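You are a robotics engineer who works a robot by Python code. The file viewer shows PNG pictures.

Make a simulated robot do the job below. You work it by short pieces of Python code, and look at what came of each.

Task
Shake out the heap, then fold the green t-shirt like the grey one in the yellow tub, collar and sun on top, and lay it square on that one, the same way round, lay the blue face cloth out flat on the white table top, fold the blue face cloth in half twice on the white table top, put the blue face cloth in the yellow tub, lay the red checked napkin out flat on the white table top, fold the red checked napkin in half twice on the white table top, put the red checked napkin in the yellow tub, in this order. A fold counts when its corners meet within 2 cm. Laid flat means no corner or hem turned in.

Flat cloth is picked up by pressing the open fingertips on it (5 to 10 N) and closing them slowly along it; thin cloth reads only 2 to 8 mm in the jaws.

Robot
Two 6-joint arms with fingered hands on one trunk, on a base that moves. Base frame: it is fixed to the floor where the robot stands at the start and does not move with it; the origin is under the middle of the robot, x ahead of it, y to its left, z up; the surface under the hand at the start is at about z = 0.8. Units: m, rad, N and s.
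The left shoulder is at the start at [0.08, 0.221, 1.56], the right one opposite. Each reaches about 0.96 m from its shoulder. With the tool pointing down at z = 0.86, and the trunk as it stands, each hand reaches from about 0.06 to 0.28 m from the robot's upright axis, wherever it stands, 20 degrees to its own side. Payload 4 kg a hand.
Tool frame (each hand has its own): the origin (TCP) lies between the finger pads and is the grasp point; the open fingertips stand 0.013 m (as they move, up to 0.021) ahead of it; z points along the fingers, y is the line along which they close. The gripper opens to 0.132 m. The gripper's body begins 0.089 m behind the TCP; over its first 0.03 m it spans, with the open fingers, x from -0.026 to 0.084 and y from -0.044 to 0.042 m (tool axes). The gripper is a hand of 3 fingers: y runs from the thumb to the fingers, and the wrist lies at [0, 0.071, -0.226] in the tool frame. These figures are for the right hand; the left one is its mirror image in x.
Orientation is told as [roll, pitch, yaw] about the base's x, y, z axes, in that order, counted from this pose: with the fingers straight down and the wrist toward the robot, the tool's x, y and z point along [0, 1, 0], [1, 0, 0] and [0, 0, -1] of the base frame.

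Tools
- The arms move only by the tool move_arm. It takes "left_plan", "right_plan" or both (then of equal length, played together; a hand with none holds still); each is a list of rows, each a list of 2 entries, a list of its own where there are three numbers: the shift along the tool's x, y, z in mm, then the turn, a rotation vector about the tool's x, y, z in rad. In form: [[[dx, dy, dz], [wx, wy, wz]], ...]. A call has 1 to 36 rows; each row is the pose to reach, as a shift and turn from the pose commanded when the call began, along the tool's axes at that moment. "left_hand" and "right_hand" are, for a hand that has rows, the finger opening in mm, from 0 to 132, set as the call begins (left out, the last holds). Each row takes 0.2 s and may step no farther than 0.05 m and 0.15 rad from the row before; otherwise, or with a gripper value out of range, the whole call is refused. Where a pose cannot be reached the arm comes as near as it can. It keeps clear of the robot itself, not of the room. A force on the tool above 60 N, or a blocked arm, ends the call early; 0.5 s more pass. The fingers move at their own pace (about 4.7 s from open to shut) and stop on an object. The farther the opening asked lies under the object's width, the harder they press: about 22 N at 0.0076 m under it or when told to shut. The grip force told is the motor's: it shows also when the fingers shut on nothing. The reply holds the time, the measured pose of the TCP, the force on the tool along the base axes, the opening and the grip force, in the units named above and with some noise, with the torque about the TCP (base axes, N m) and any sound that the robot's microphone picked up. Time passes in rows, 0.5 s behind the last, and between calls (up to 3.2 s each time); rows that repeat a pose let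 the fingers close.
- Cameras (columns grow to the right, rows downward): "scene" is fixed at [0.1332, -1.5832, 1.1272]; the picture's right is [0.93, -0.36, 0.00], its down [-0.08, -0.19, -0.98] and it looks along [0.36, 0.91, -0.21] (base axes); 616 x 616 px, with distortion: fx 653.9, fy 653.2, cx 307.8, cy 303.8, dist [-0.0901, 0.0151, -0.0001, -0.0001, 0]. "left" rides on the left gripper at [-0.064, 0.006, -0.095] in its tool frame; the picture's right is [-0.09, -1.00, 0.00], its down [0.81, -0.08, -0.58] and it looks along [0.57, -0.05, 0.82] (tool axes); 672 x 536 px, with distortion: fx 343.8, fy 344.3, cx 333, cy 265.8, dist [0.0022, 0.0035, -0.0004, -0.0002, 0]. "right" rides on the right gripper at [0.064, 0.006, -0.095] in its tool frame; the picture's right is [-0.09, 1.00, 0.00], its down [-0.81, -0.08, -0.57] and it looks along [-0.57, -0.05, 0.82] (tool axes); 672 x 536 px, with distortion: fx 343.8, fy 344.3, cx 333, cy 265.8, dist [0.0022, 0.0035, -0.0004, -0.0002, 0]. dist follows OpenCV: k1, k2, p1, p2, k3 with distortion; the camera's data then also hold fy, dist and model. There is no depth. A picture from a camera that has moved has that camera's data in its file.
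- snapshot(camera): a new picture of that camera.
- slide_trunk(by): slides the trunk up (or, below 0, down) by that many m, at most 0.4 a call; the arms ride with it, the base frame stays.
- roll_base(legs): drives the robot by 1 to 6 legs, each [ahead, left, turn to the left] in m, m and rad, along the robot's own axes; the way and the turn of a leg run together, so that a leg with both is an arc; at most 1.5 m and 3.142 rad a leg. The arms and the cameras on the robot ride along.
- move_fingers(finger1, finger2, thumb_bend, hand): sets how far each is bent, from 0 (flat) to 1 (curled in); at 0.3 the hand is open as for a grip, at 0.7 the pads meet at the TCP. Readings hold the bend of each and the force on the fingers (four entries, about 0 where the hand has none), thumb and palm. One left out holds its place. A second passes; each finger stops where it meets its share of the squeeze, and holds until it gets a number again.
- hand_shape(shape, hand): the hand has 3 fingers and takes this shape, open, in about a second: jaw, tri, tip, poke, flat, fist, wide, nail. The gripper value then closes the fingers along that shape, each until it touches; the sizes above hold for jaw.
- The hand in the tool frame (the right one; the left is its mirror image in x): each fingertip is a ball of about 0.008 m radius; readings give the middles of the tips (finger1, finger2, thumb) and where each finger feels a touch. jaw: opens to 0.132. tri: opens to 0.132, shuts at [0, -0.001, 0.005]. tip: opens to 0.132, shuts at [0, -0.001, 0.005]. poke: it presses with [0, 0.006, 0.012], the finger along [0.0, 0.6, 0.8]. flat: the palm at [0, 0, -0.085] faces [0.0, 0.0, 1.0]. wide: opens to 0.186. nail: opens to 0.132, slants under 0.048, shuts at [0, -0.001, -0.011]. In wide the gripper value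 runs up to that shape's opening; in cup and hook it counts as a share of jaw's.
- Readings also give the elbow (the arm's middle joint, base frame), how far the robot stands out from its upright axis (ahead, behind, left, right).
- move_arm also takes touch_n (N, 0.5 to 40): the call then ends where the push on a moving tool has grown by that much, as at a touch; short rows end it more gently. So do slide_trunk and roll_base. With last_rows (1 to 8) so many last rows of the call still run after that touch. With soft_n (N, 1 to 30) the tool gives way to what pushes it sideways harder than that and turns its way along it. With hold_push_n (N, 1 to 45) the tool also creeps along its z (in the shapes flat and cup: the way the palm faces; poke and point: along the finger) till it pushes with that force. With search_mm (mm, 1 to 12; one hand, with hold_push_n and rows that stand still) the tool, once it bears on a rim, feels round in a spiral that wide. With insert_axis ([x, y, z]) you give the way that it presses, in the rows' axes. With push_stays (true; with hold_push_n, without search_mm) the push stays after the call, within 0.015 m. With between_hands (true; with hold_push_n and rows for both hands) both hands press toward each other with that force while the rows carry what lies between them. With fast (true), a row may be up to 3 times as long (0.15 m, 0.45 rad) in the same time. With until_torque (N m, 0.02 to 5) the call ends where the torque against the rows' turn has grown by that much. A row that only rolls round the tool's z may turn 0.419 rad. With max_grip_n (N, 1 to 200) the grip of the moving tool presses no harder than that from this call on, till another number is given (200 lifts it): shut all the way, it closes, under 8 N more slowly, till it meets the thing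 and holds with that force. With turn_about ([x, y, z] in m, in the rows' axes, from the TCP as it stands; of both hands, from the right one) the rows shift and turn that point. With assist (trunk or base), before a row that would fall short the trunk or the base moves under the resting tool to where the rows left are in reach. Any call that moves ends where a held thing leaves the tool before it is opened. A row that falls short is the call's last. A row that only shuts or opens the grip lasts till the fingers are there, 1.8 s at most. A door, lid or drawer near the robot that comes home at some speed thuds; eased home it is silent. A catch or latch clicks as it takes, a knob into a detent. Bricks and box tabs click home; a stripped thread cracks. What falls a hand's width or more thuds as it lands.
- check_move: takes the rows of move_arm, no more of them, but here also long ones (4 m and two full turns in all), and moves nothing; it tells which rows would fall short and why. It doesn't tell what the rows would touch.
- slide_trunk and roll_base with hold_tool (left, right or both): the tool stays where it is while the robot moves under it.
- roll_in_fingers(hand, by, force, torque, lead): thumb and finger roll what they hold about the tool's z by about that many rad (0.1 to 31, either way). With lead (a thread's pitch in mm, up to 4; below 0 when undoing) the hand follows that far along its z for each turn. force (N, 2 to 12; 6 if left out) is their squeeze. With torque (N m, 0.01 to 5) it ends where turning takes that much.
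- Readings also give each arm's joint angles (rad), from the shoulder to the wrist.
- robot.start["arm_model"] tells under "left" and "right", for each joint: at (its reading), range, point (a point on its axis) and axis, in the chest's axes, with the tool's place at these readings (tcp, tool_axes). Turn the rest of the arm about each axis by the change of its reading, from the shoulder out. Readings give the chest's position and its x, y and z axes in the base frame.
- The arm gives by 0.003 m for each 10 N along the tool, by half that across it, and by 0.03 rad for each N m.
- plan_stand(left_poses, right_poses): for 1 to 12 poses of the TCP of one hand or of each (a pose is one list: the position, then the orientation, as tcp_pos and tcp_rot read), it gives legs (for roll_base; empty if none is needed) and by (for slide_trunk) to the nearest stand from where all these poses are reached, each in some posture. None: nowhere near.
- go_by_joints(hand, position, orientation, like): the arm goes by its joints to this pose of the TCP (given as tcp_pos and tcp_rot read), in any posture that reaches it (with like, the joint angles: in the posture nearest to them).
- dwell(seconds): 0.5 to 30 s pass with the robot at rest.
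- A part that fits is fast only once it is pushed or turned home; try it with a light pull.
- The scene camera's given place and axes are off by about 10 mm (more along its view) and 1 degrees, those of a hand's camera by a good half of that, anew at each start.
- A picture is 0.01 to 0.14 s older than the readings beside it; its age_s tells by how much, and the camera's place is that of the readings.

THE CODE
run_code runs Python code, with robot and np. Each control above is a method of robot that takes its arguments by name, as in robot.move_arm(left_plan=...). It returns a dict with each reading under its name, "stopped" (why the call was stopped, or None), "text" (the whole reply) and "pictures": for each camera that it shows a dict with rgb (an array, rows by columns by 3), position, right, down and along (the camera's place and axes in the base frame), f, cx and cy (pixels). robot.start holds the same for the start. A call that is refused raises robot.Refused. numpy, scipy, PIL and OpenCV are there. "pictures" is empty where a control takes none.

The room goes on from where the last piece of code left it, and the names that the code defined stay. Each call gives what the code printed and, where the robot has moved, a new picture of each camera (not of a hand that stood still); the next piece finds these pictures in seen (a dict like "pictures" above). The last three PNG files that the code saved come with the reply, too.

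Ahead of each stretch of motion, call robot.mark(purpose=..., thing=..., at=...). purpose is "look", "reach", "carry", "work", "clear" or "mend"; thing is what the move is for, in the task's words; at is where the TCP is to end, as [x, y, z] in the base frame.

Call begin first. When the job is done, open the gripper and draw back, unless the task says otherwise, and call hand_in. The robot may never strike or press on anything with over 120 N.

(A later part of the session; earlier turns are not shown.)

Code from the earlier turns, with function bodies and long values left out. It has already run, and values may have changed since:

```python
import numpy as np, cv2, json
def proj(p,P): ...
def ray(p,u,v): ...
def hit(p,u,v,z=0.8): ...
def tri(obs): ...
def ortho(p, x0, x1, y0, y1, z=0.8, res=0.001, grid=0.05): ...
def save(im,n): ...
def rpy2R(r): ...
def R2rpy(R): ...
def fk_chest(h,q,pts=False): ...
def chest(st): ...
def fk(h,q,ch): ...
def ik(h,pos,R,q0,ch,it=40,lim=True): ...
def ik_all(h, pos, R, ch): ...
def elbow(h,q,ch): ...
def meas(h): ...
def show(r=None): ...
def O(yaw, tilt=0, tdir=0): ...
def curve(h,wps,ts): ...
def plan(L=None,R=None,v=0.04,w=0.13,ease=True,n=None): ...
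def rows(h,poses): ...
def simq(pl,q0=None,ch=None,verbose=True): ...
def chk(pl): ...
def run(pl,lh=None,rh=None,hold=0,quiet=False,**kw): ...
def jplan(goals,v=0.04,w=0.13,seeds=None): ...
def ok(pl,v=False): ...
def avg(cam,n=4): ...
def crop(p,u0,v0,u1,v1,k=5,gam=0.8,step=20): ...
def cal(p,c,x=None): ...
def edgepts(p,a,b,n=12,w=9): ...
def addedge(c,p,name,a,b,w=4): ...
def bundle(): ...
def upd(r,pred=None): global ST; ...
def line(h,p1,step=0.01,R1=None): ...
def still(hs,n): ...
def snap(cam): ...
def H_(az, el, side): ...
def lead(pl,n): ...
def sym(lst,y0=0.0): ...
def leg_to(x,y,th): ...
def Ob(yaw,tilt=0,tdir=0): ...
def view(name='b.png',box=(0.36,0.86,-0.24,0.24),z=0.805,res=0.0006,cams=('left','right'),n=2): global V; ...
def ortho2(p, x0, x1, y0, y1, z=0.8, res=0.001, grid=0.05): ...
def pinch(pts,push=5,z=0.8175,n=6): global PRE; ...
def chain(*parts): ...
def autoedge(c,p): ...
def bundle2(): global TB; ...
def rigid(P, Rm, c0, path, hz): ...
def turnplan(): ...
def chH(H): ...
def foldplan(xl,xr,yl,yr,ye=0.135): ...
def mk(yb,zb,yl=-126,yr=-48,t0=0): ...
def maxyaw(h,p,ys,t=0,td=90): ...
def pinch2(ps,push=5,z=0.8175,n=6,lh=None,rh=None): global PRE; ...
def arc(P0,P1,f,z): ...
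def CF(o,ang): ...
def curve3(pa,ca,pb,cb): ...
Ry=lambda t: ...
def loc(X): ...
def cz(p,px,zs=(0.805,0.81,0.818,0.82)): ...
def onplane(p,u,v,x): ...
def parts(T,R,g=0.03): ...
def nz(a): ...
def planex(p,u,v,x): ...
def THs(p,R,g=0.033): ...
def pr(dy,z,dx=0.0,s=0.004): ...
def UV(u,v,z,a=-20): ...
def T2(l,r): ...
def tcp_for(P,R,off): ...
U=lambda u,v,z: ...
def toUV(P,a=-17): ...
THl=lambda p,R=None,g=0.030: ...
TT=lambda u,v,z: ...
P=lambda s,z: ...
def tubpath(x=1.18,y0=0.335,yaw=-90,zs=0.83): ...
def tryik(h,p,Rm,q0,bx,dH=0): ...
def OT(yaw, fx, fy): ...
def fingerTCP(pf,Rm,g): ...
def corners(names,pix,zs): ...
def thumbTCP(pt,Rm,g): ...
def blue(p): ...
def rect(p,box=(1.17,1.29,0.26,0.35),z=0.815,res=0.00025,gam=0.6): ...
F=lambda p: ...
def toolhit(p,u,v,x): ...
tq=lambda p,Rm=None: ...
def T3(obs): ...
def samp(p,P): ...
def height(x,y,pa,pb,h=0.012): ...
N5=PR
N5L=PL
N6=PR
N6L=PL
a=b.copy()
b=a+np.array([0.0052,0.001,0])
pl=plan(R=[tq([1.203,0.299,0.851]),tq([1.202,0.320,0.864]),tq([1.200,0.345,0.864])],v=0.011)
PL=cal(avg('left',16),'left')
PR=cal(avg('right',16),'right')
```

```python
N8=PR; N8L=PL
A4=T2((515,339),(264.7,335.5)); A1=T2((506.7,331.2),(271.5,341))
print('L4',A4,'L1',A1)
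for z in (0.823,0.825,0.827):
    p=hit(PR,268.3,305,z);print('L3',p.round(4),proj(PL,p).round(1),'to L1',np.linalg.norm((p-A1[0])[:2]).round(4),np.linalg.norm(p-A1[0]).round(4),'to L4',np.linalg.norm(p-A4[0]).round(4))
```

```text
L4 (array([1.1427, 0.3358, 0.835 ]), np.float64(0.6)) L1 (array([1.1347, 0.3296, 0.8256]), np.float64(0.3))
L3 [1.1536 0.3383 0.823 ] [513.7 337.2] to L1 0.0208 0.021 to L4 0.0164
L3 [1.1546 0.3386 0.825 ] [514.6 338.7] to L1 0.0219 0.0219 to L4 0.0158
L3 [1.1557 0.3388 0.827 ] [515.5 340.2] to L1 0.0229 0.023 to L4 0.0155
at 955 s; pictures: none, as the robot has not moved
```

```python
a=np.array([1.187,0.302,0.8352]); b=a+np.array([-0.005,-0.003,0])
robot.mark(purpose="mend",thing="red checked napkin",at=[float(x) for x in tq(b)[0]])
pl=plan(R=[tq([1.190,0.315,0.860]),tq([1.187,0.303,0.850]),tq(a)],v=0.009)
r=run(pl,quiet=True)
O1=cal(avg('right',8),'right'); O1L=cal(avg('left',8),'left')
r=run({'right':[tq(a+(b-a)*k/3) for k in (1,2,3)]})
PL=cal(avg('left',10),'left'); PR=cal(avg('right',12),'right')
save(np.vstack([rect(p,box=(1.09,1.29,0.28,0.36),z=0.83,res=0.00017,gam=0.6)[:470,:1170] for p in (N8,O1,PR)]),'a.png')
save(np.hstack([crop(p,490,318,525,362,10,0.6,5) for p in (N8L,O1L,PL)]),'l.png')
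```

```text
t 957.9 stopped: None base [0.8205, -0.4089, 1.567] H 1.3824
  left [0.7838, 0.2202, 1.0698] [-1.000e-01  2.000e-01 -1.182e+02] F [0.4, -0.1, 0.0] gap 0.1312 gf 0.1 [0.0, 0.0, 0.1, 0.0, 0.0, 0.1] q [-0.29  0.57  0.    1.77  0.13 -1.64  3.  ]
  right [1.1879, 0.2879, 0.8407] [ 13.2  -7.3 -61.2] F [0.1, -1.1, 1.2] gap 0.1028 gf 0.1 [0.0, 0.0, 0.1, 0.1, 0.1, 0.0] q [ 0.21  0.53  0.    1.12  0.25 -1.1   2.28]
at 958 s; pictures: scene, right, a.png, l.png
```

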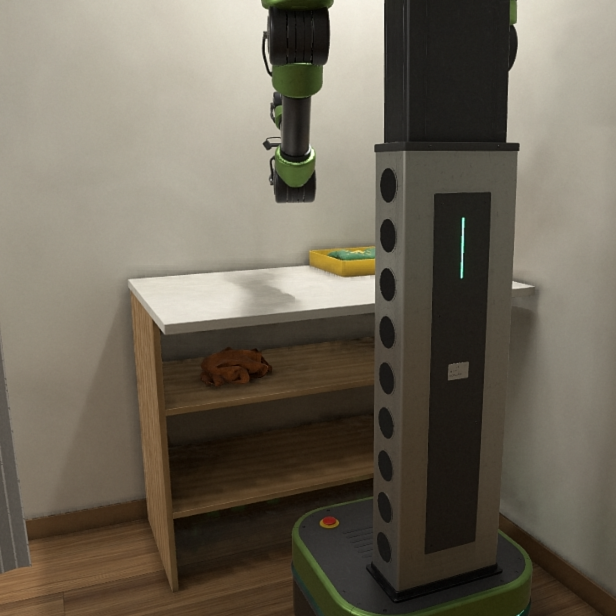

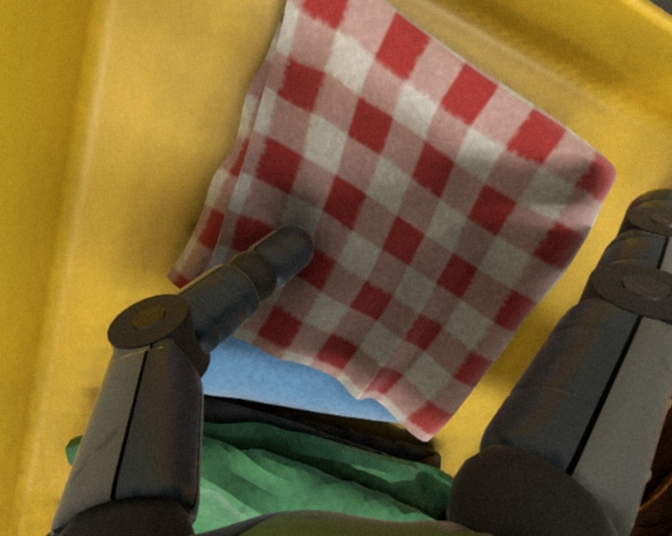

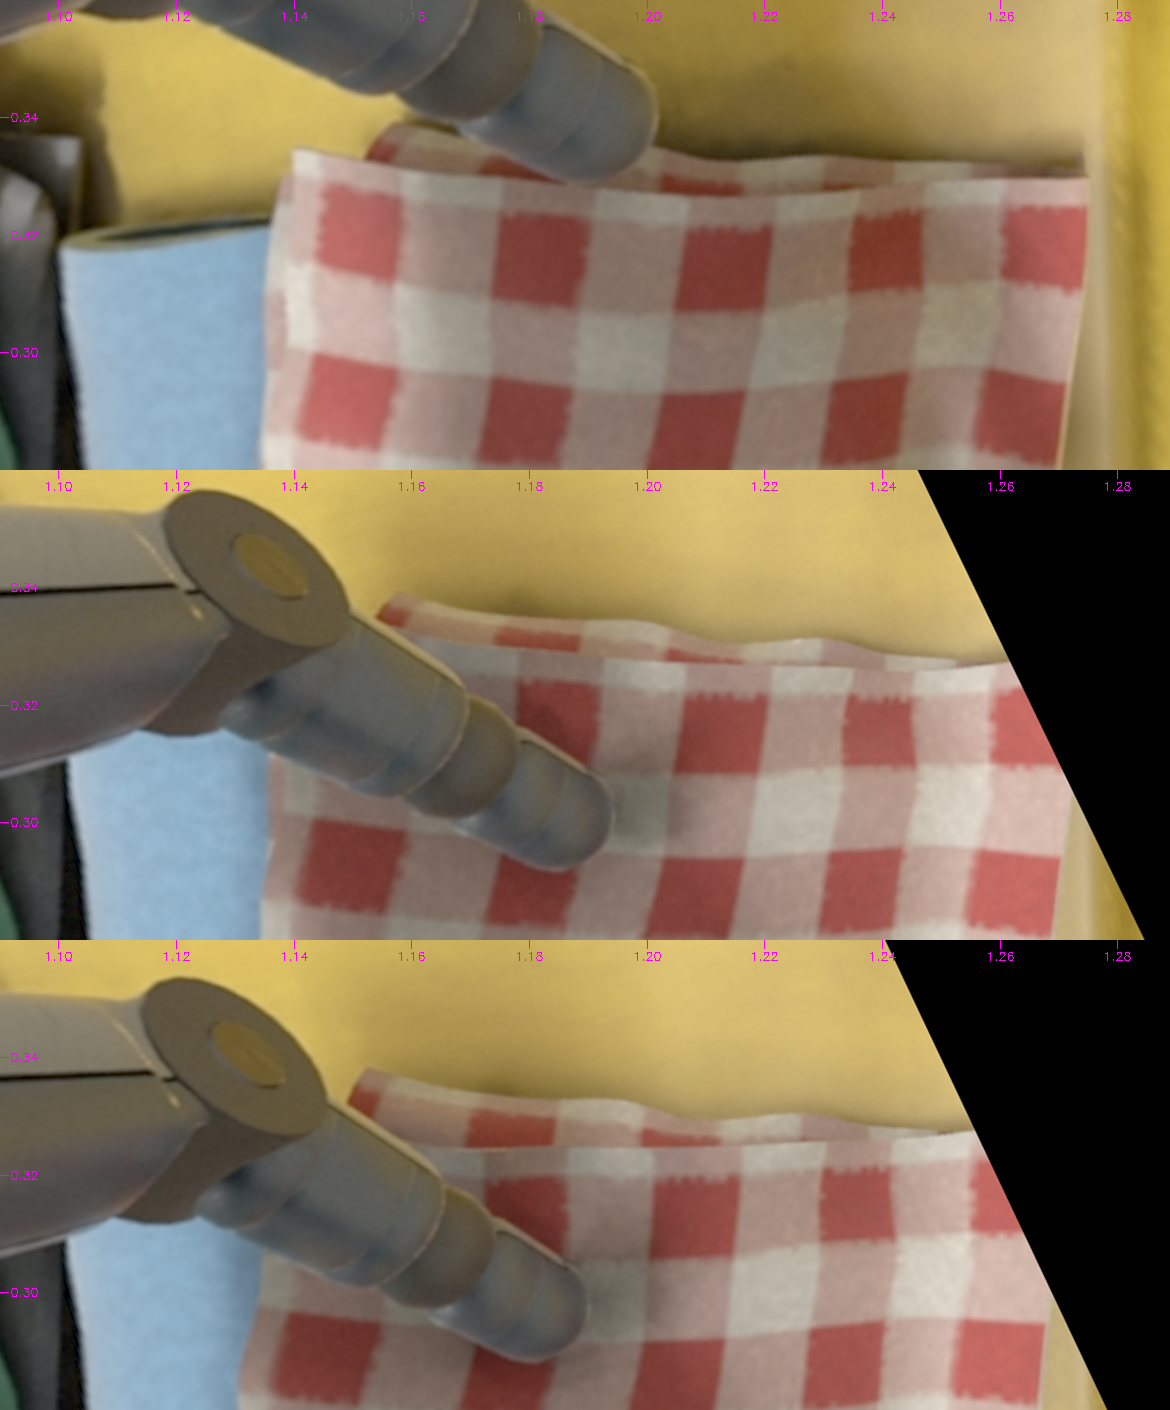

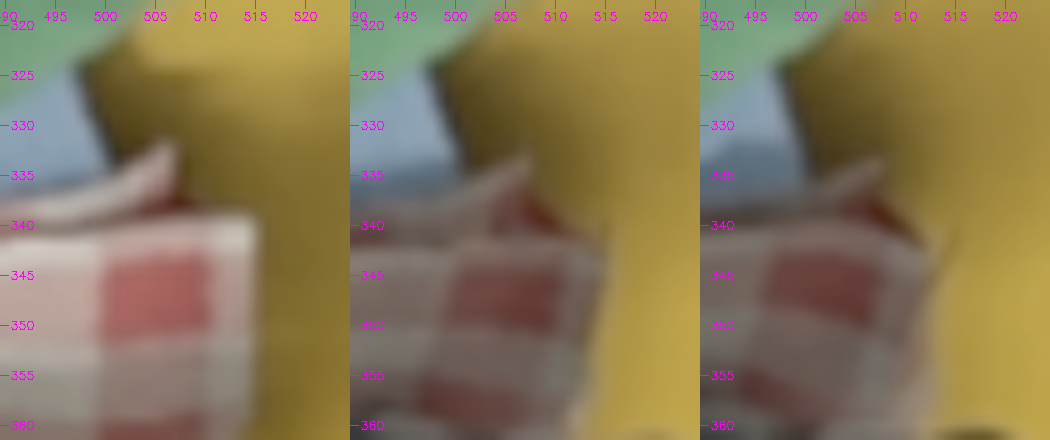

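```python
O2=PR; O2L=PL
a=b.copy(); b=a+np.array([-0.0027,0.0,0])
r=run({'right':[tq(a+(b-a)*k/2) for k in (1,2)]+[tq(b)]},quiet=True)
O3=cal(avg('right',6),'right'); O3L=cal(avg('left',6),'left')
robot.mark(purpose="clear",thing="red checked napkin",at=[float(x) for x in tq([1.204,0.345,0.866])[0]])
pl=plan(R=[tq([b[0],b[1],0.848]),tq([1.186,0.315,0.864]),tq([1.204,0.345,0.866])],v=0.011)
r=run(pl)
PL=cal(avg('left',16),'left'); PR=cal(avg('right',16),'right')
save(np.vstack([rect(p,box=(1.09,1.29,0.28,0.36),z=0.83,res=0.00017,gam=0.6)[:470,:1170] for p in (O3,PR)]),'a.png')
save(crop(PR,245,290,325,395,10,0.55,5),'b.png')
save(crop(PL,490,322,525,357,26,0.55,5),'l.png')
```

```text
t 961.2 stopped: None base [0.8205, -0.4089, 1.567] H 1.3824
  left [0.784, 0.2204, 1.0698] [-1.000e-01  2.000e-01 -1.182e+02] F [0.5, 0.0, -0.1] gap 0.1312 gf 0.1 [0.0, 0.0, 0.0, 0.1, 0.0, 0.1] q [-0.29  0.57  0.    1.77  0.13 -1.64  3.  ]
  right [1.2088, 0.3343, 0.8708] [ 12.8  -7.5 -61.1] F [-1.0, -1.2, 0.6] gap 0.1028 gf 0.0 [0.0, 0.0, 0.0, 0.1, 0.1, 0.0] q [ 0.23  0.72  0.    0.89  0.27 -1.06  2.25]
at 961 s; pictures: scene, right, a.png, b.png, l.png
```

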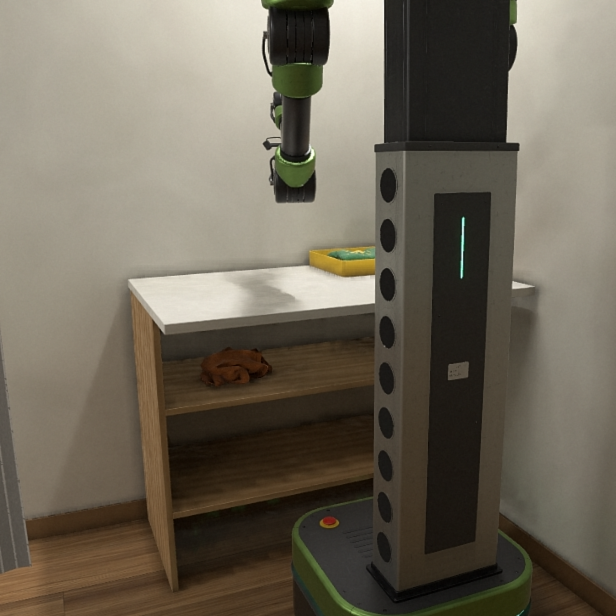

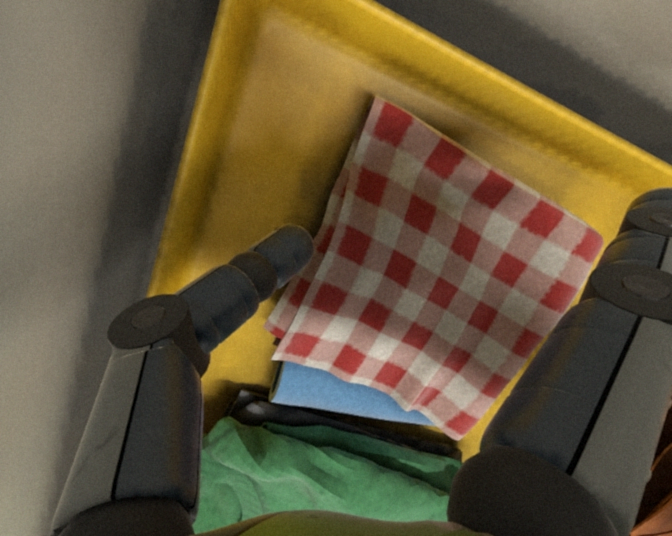

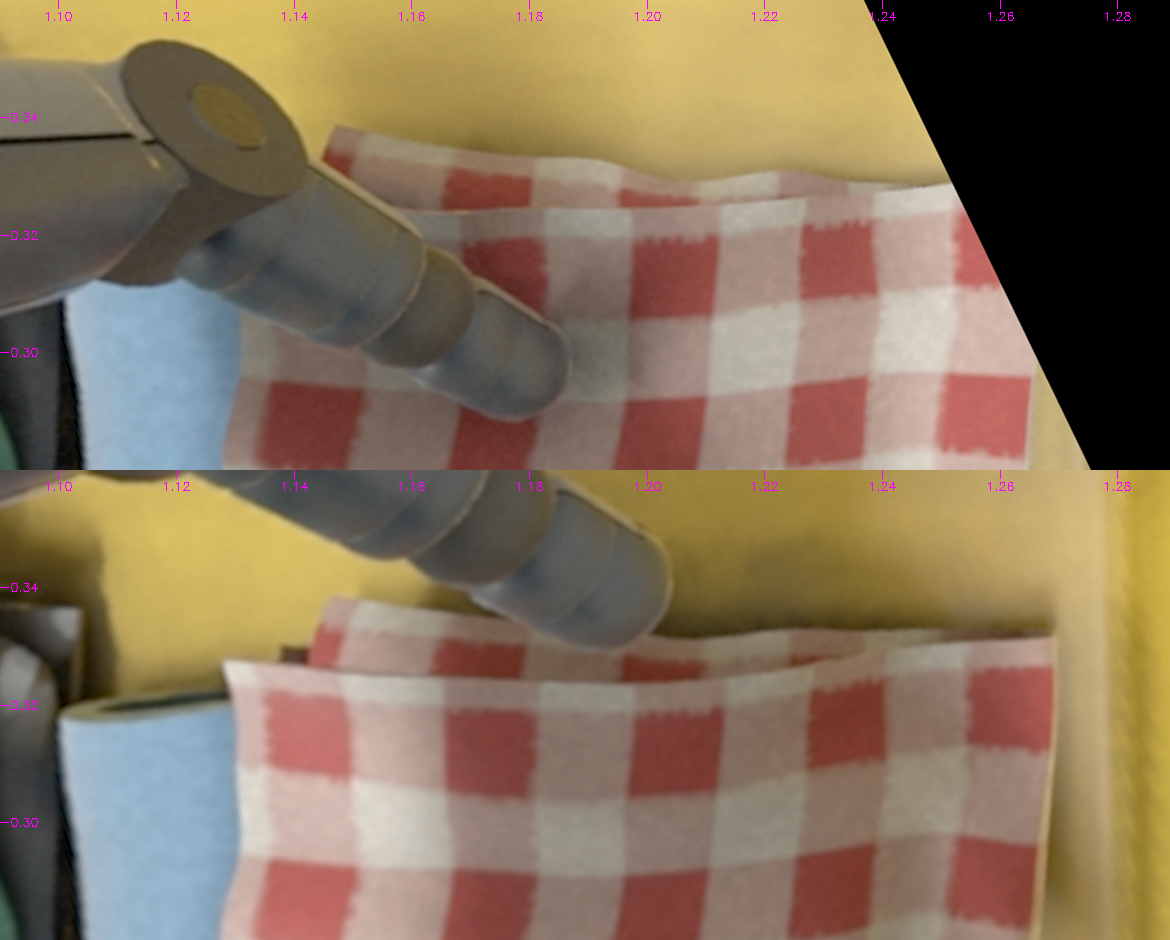

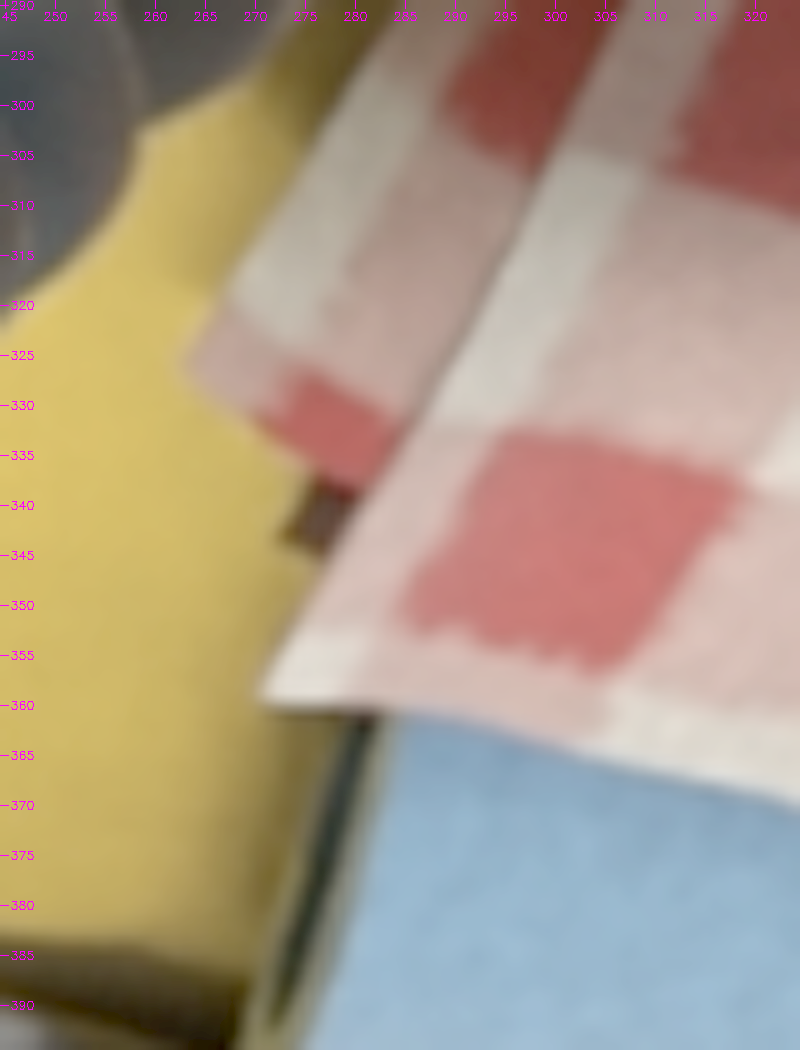

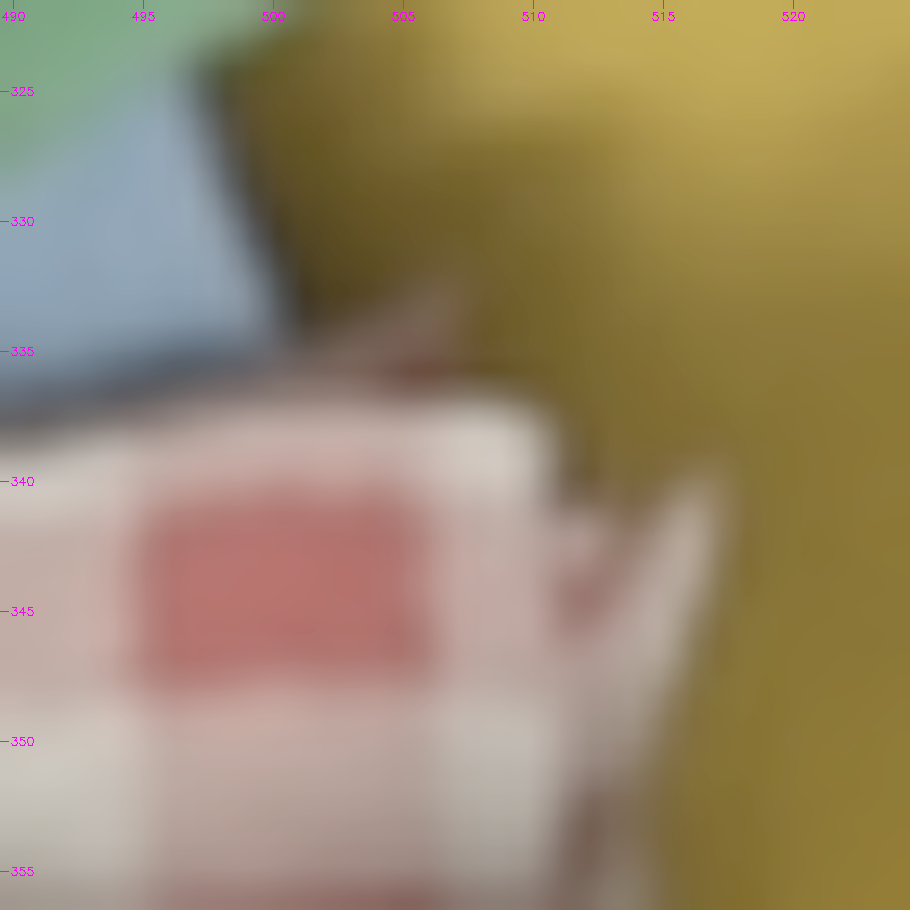

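```python
O4=PR; O4L=PL
C={'L4':T2((510.5,337),(270,360)),'L1':T2((507.2,332),(272.3,343.5)),'L3':T2((517,339),(262,326.5))}
print(C)
C={k:v[0] for k,v in C.items()}
print('L2 ridge',[hit(PL,511.5,341.5,z).round(4) for z in (0.832,0.835)],'corner',hit(PL,510,337.5,0.827).round(4))
import itertools
for a_,b_ in itertools.combinations(C,2): d=C[a_]-C[b_];print(a_,b_,round(1000*np.linalg.norm(d[:2]),1),round(1000*np.linalg.norm(d),1))
```

```text
{'L4': (array([1.1331, 0.3297, 0.8379]), np.float64(0.8)), 'L1': (array([1.1356, 0.3298, 0.8265]), np.float64(0.5)), 'L3': (array([1.1474, 0.3393, 0.8322]), np.float64(0.3))}
L2 ridge [array([1.15 , 0.332, 0.832]), array([1.1461, 0.3312, 0.835 ])] corner [1.1474 0.3323 0.827 ]
L4 L1 2.5 11.7
L4 L3 17.2 18.1
L1 L3 15.1 16.2
at 961 s; pictures: none, as the robot has not moved
```

```python
E=np.array([1.12,0.17,1.05]); RE=OT(-70,5,0)
robot.mark(purpose="clear",thing="red checked napkin",at=[float(x) for x in E])
pl=plan(R=[(np.array([1.195,0.295,0.915]),OT(-62,13,0)),(E,RE)],v=0.03,w=0.08)
assert ok(pl,True)
P=pl['right']; k=next(i for i,(p,_) in enumerate(P) if p[1]<0.295)+1
r=run({'right':P[:k]},quiet=True)
r=run({'right':P[k:]},rh=132,hold=3)
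PL=cal(avg('left',8),'left'); PR=cal(avg('right',8),'right')
print(r['right_bend'],r['right_finger_gap'])
save(rect(PR,box=(0.85,1.33,0.05,0.42),z=0.835,res=0.00045,gam=0.75),'a.png')
save(crop(PL,0,0,672,536,1.6,0.8,100),'l.png')
```

```text
right 11 rows err 0.0001 0.000 elbow z 1.05 jump 0.16 qmin [ 0.18  0.41  0.    0.93  0.26 -1.76  2.27] qmax [ 0.23  0.7   0.    1.98  0.27 -1.09  2.72]
t 964.7 stopped: None base [0.8205, -0.4089, 1.567] H 1.3824
  left [0.7838, 0.2204, 1.0698] [-1.000e-01  2.000e-01 -1.182e+02] F [0.4, -0.1, 0.1] gap 0.1312 gf 0.0 [0.0, 0.1, 0.0, 0.0, 0.0, 0.1] q [-0.29  0.57  0.    1.77  0.13 -1.64  3.  ]
  right [1.1195, 0.1702, 1.051] [  4.5  -1.6 -70.1] F [-0.5, -0.3, 0.9] gap 0.1318 gf 0.1 [0.0, 0.0, 0.0, 0.0, 0.0, 0.1] q [ 0.18  0.4   0.    2.    0.27 -1.77  2.72]
[0.3, 0.3, 0.3] 0.1318
at 965 s; pictures: scene, right, a.png, l.png
```

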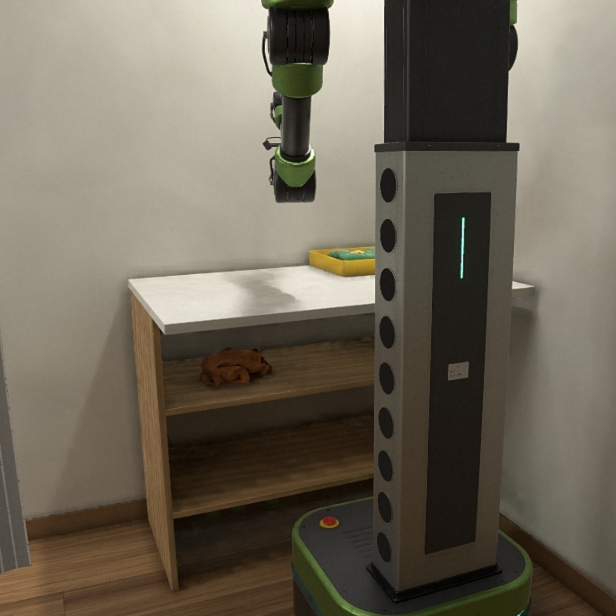

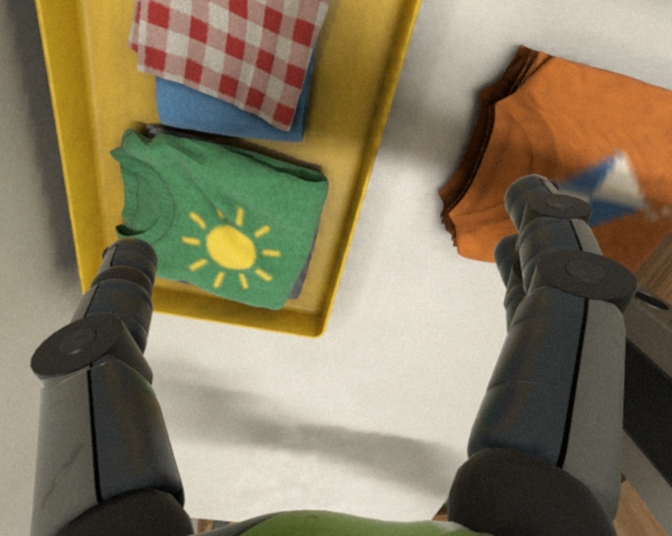

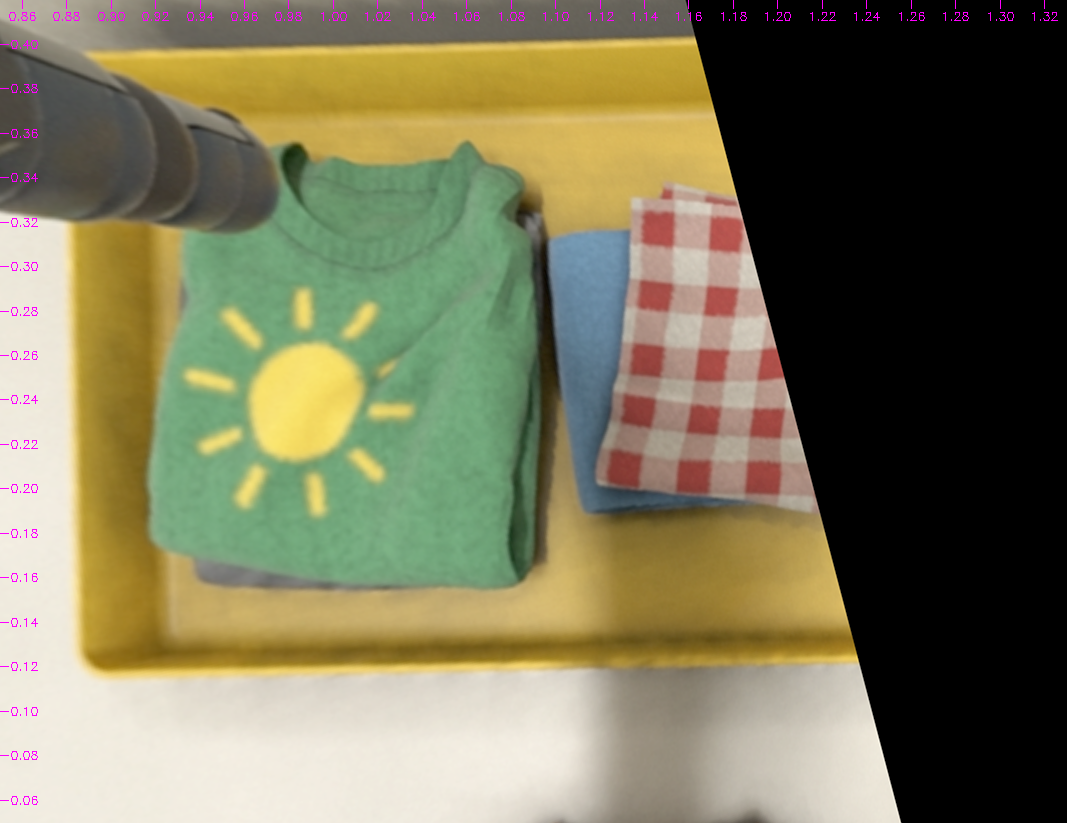

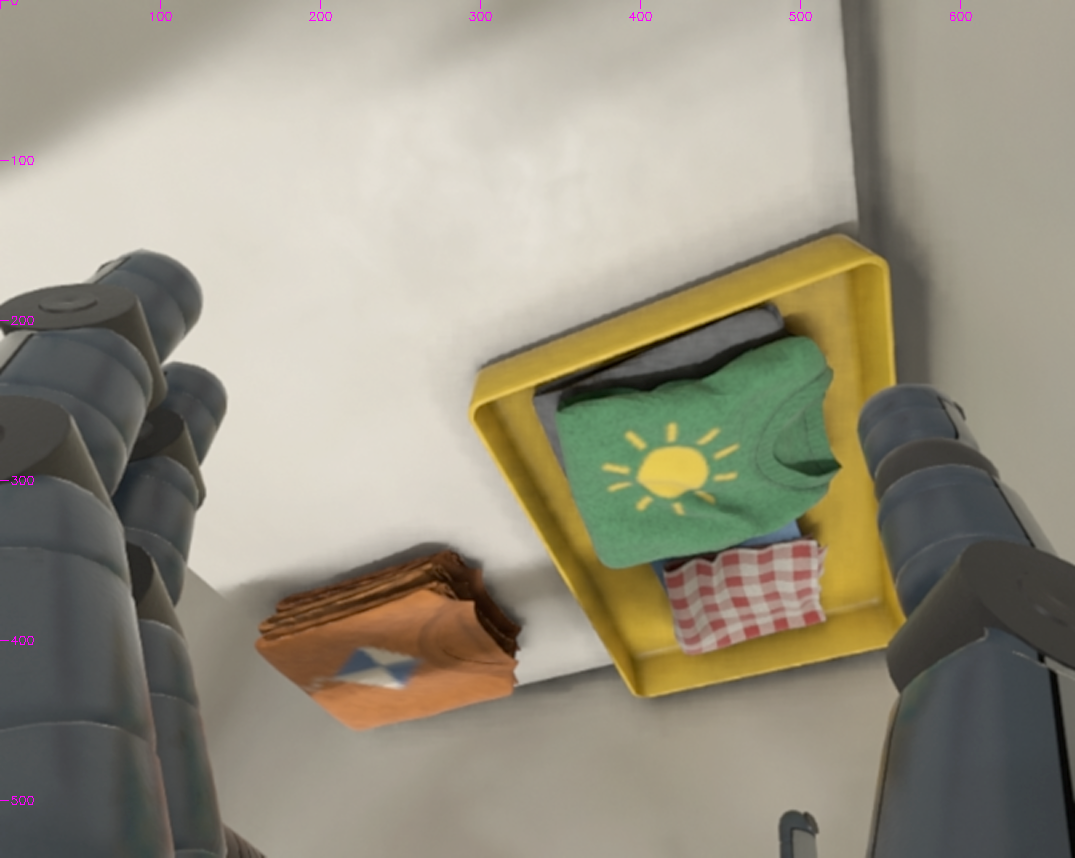

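```python
PL=cal(avg('left',14),'left')
save(np.hstack([crop(p,490,322,525,362,15,0.6,5) for p in (O4L,PL)]),'l.png')
```

```text
at 965 s; pictures: l.png
```

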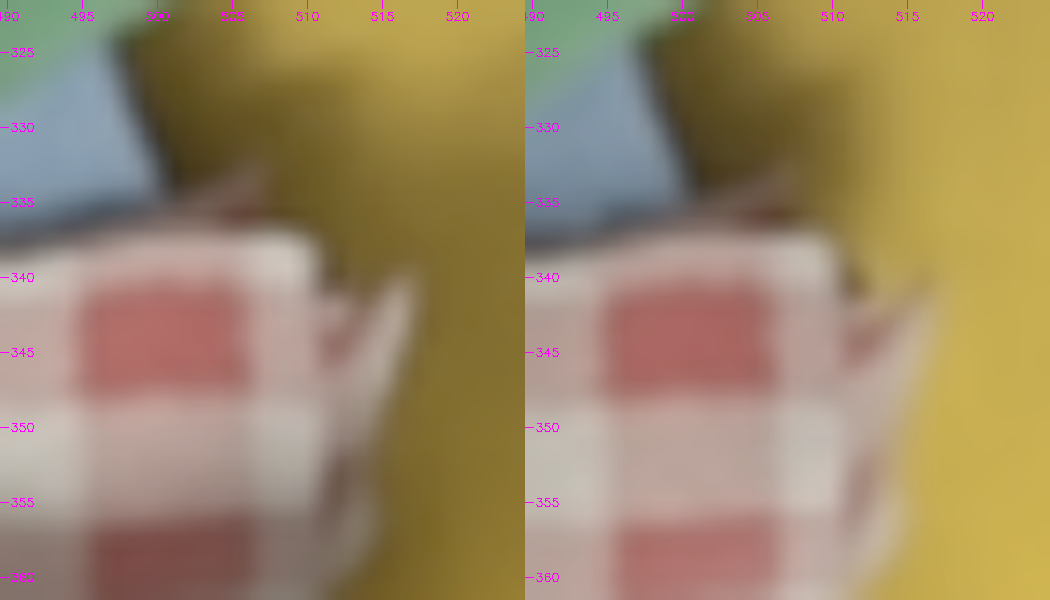

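Request:
hand_in()

```text
Handed in.
```

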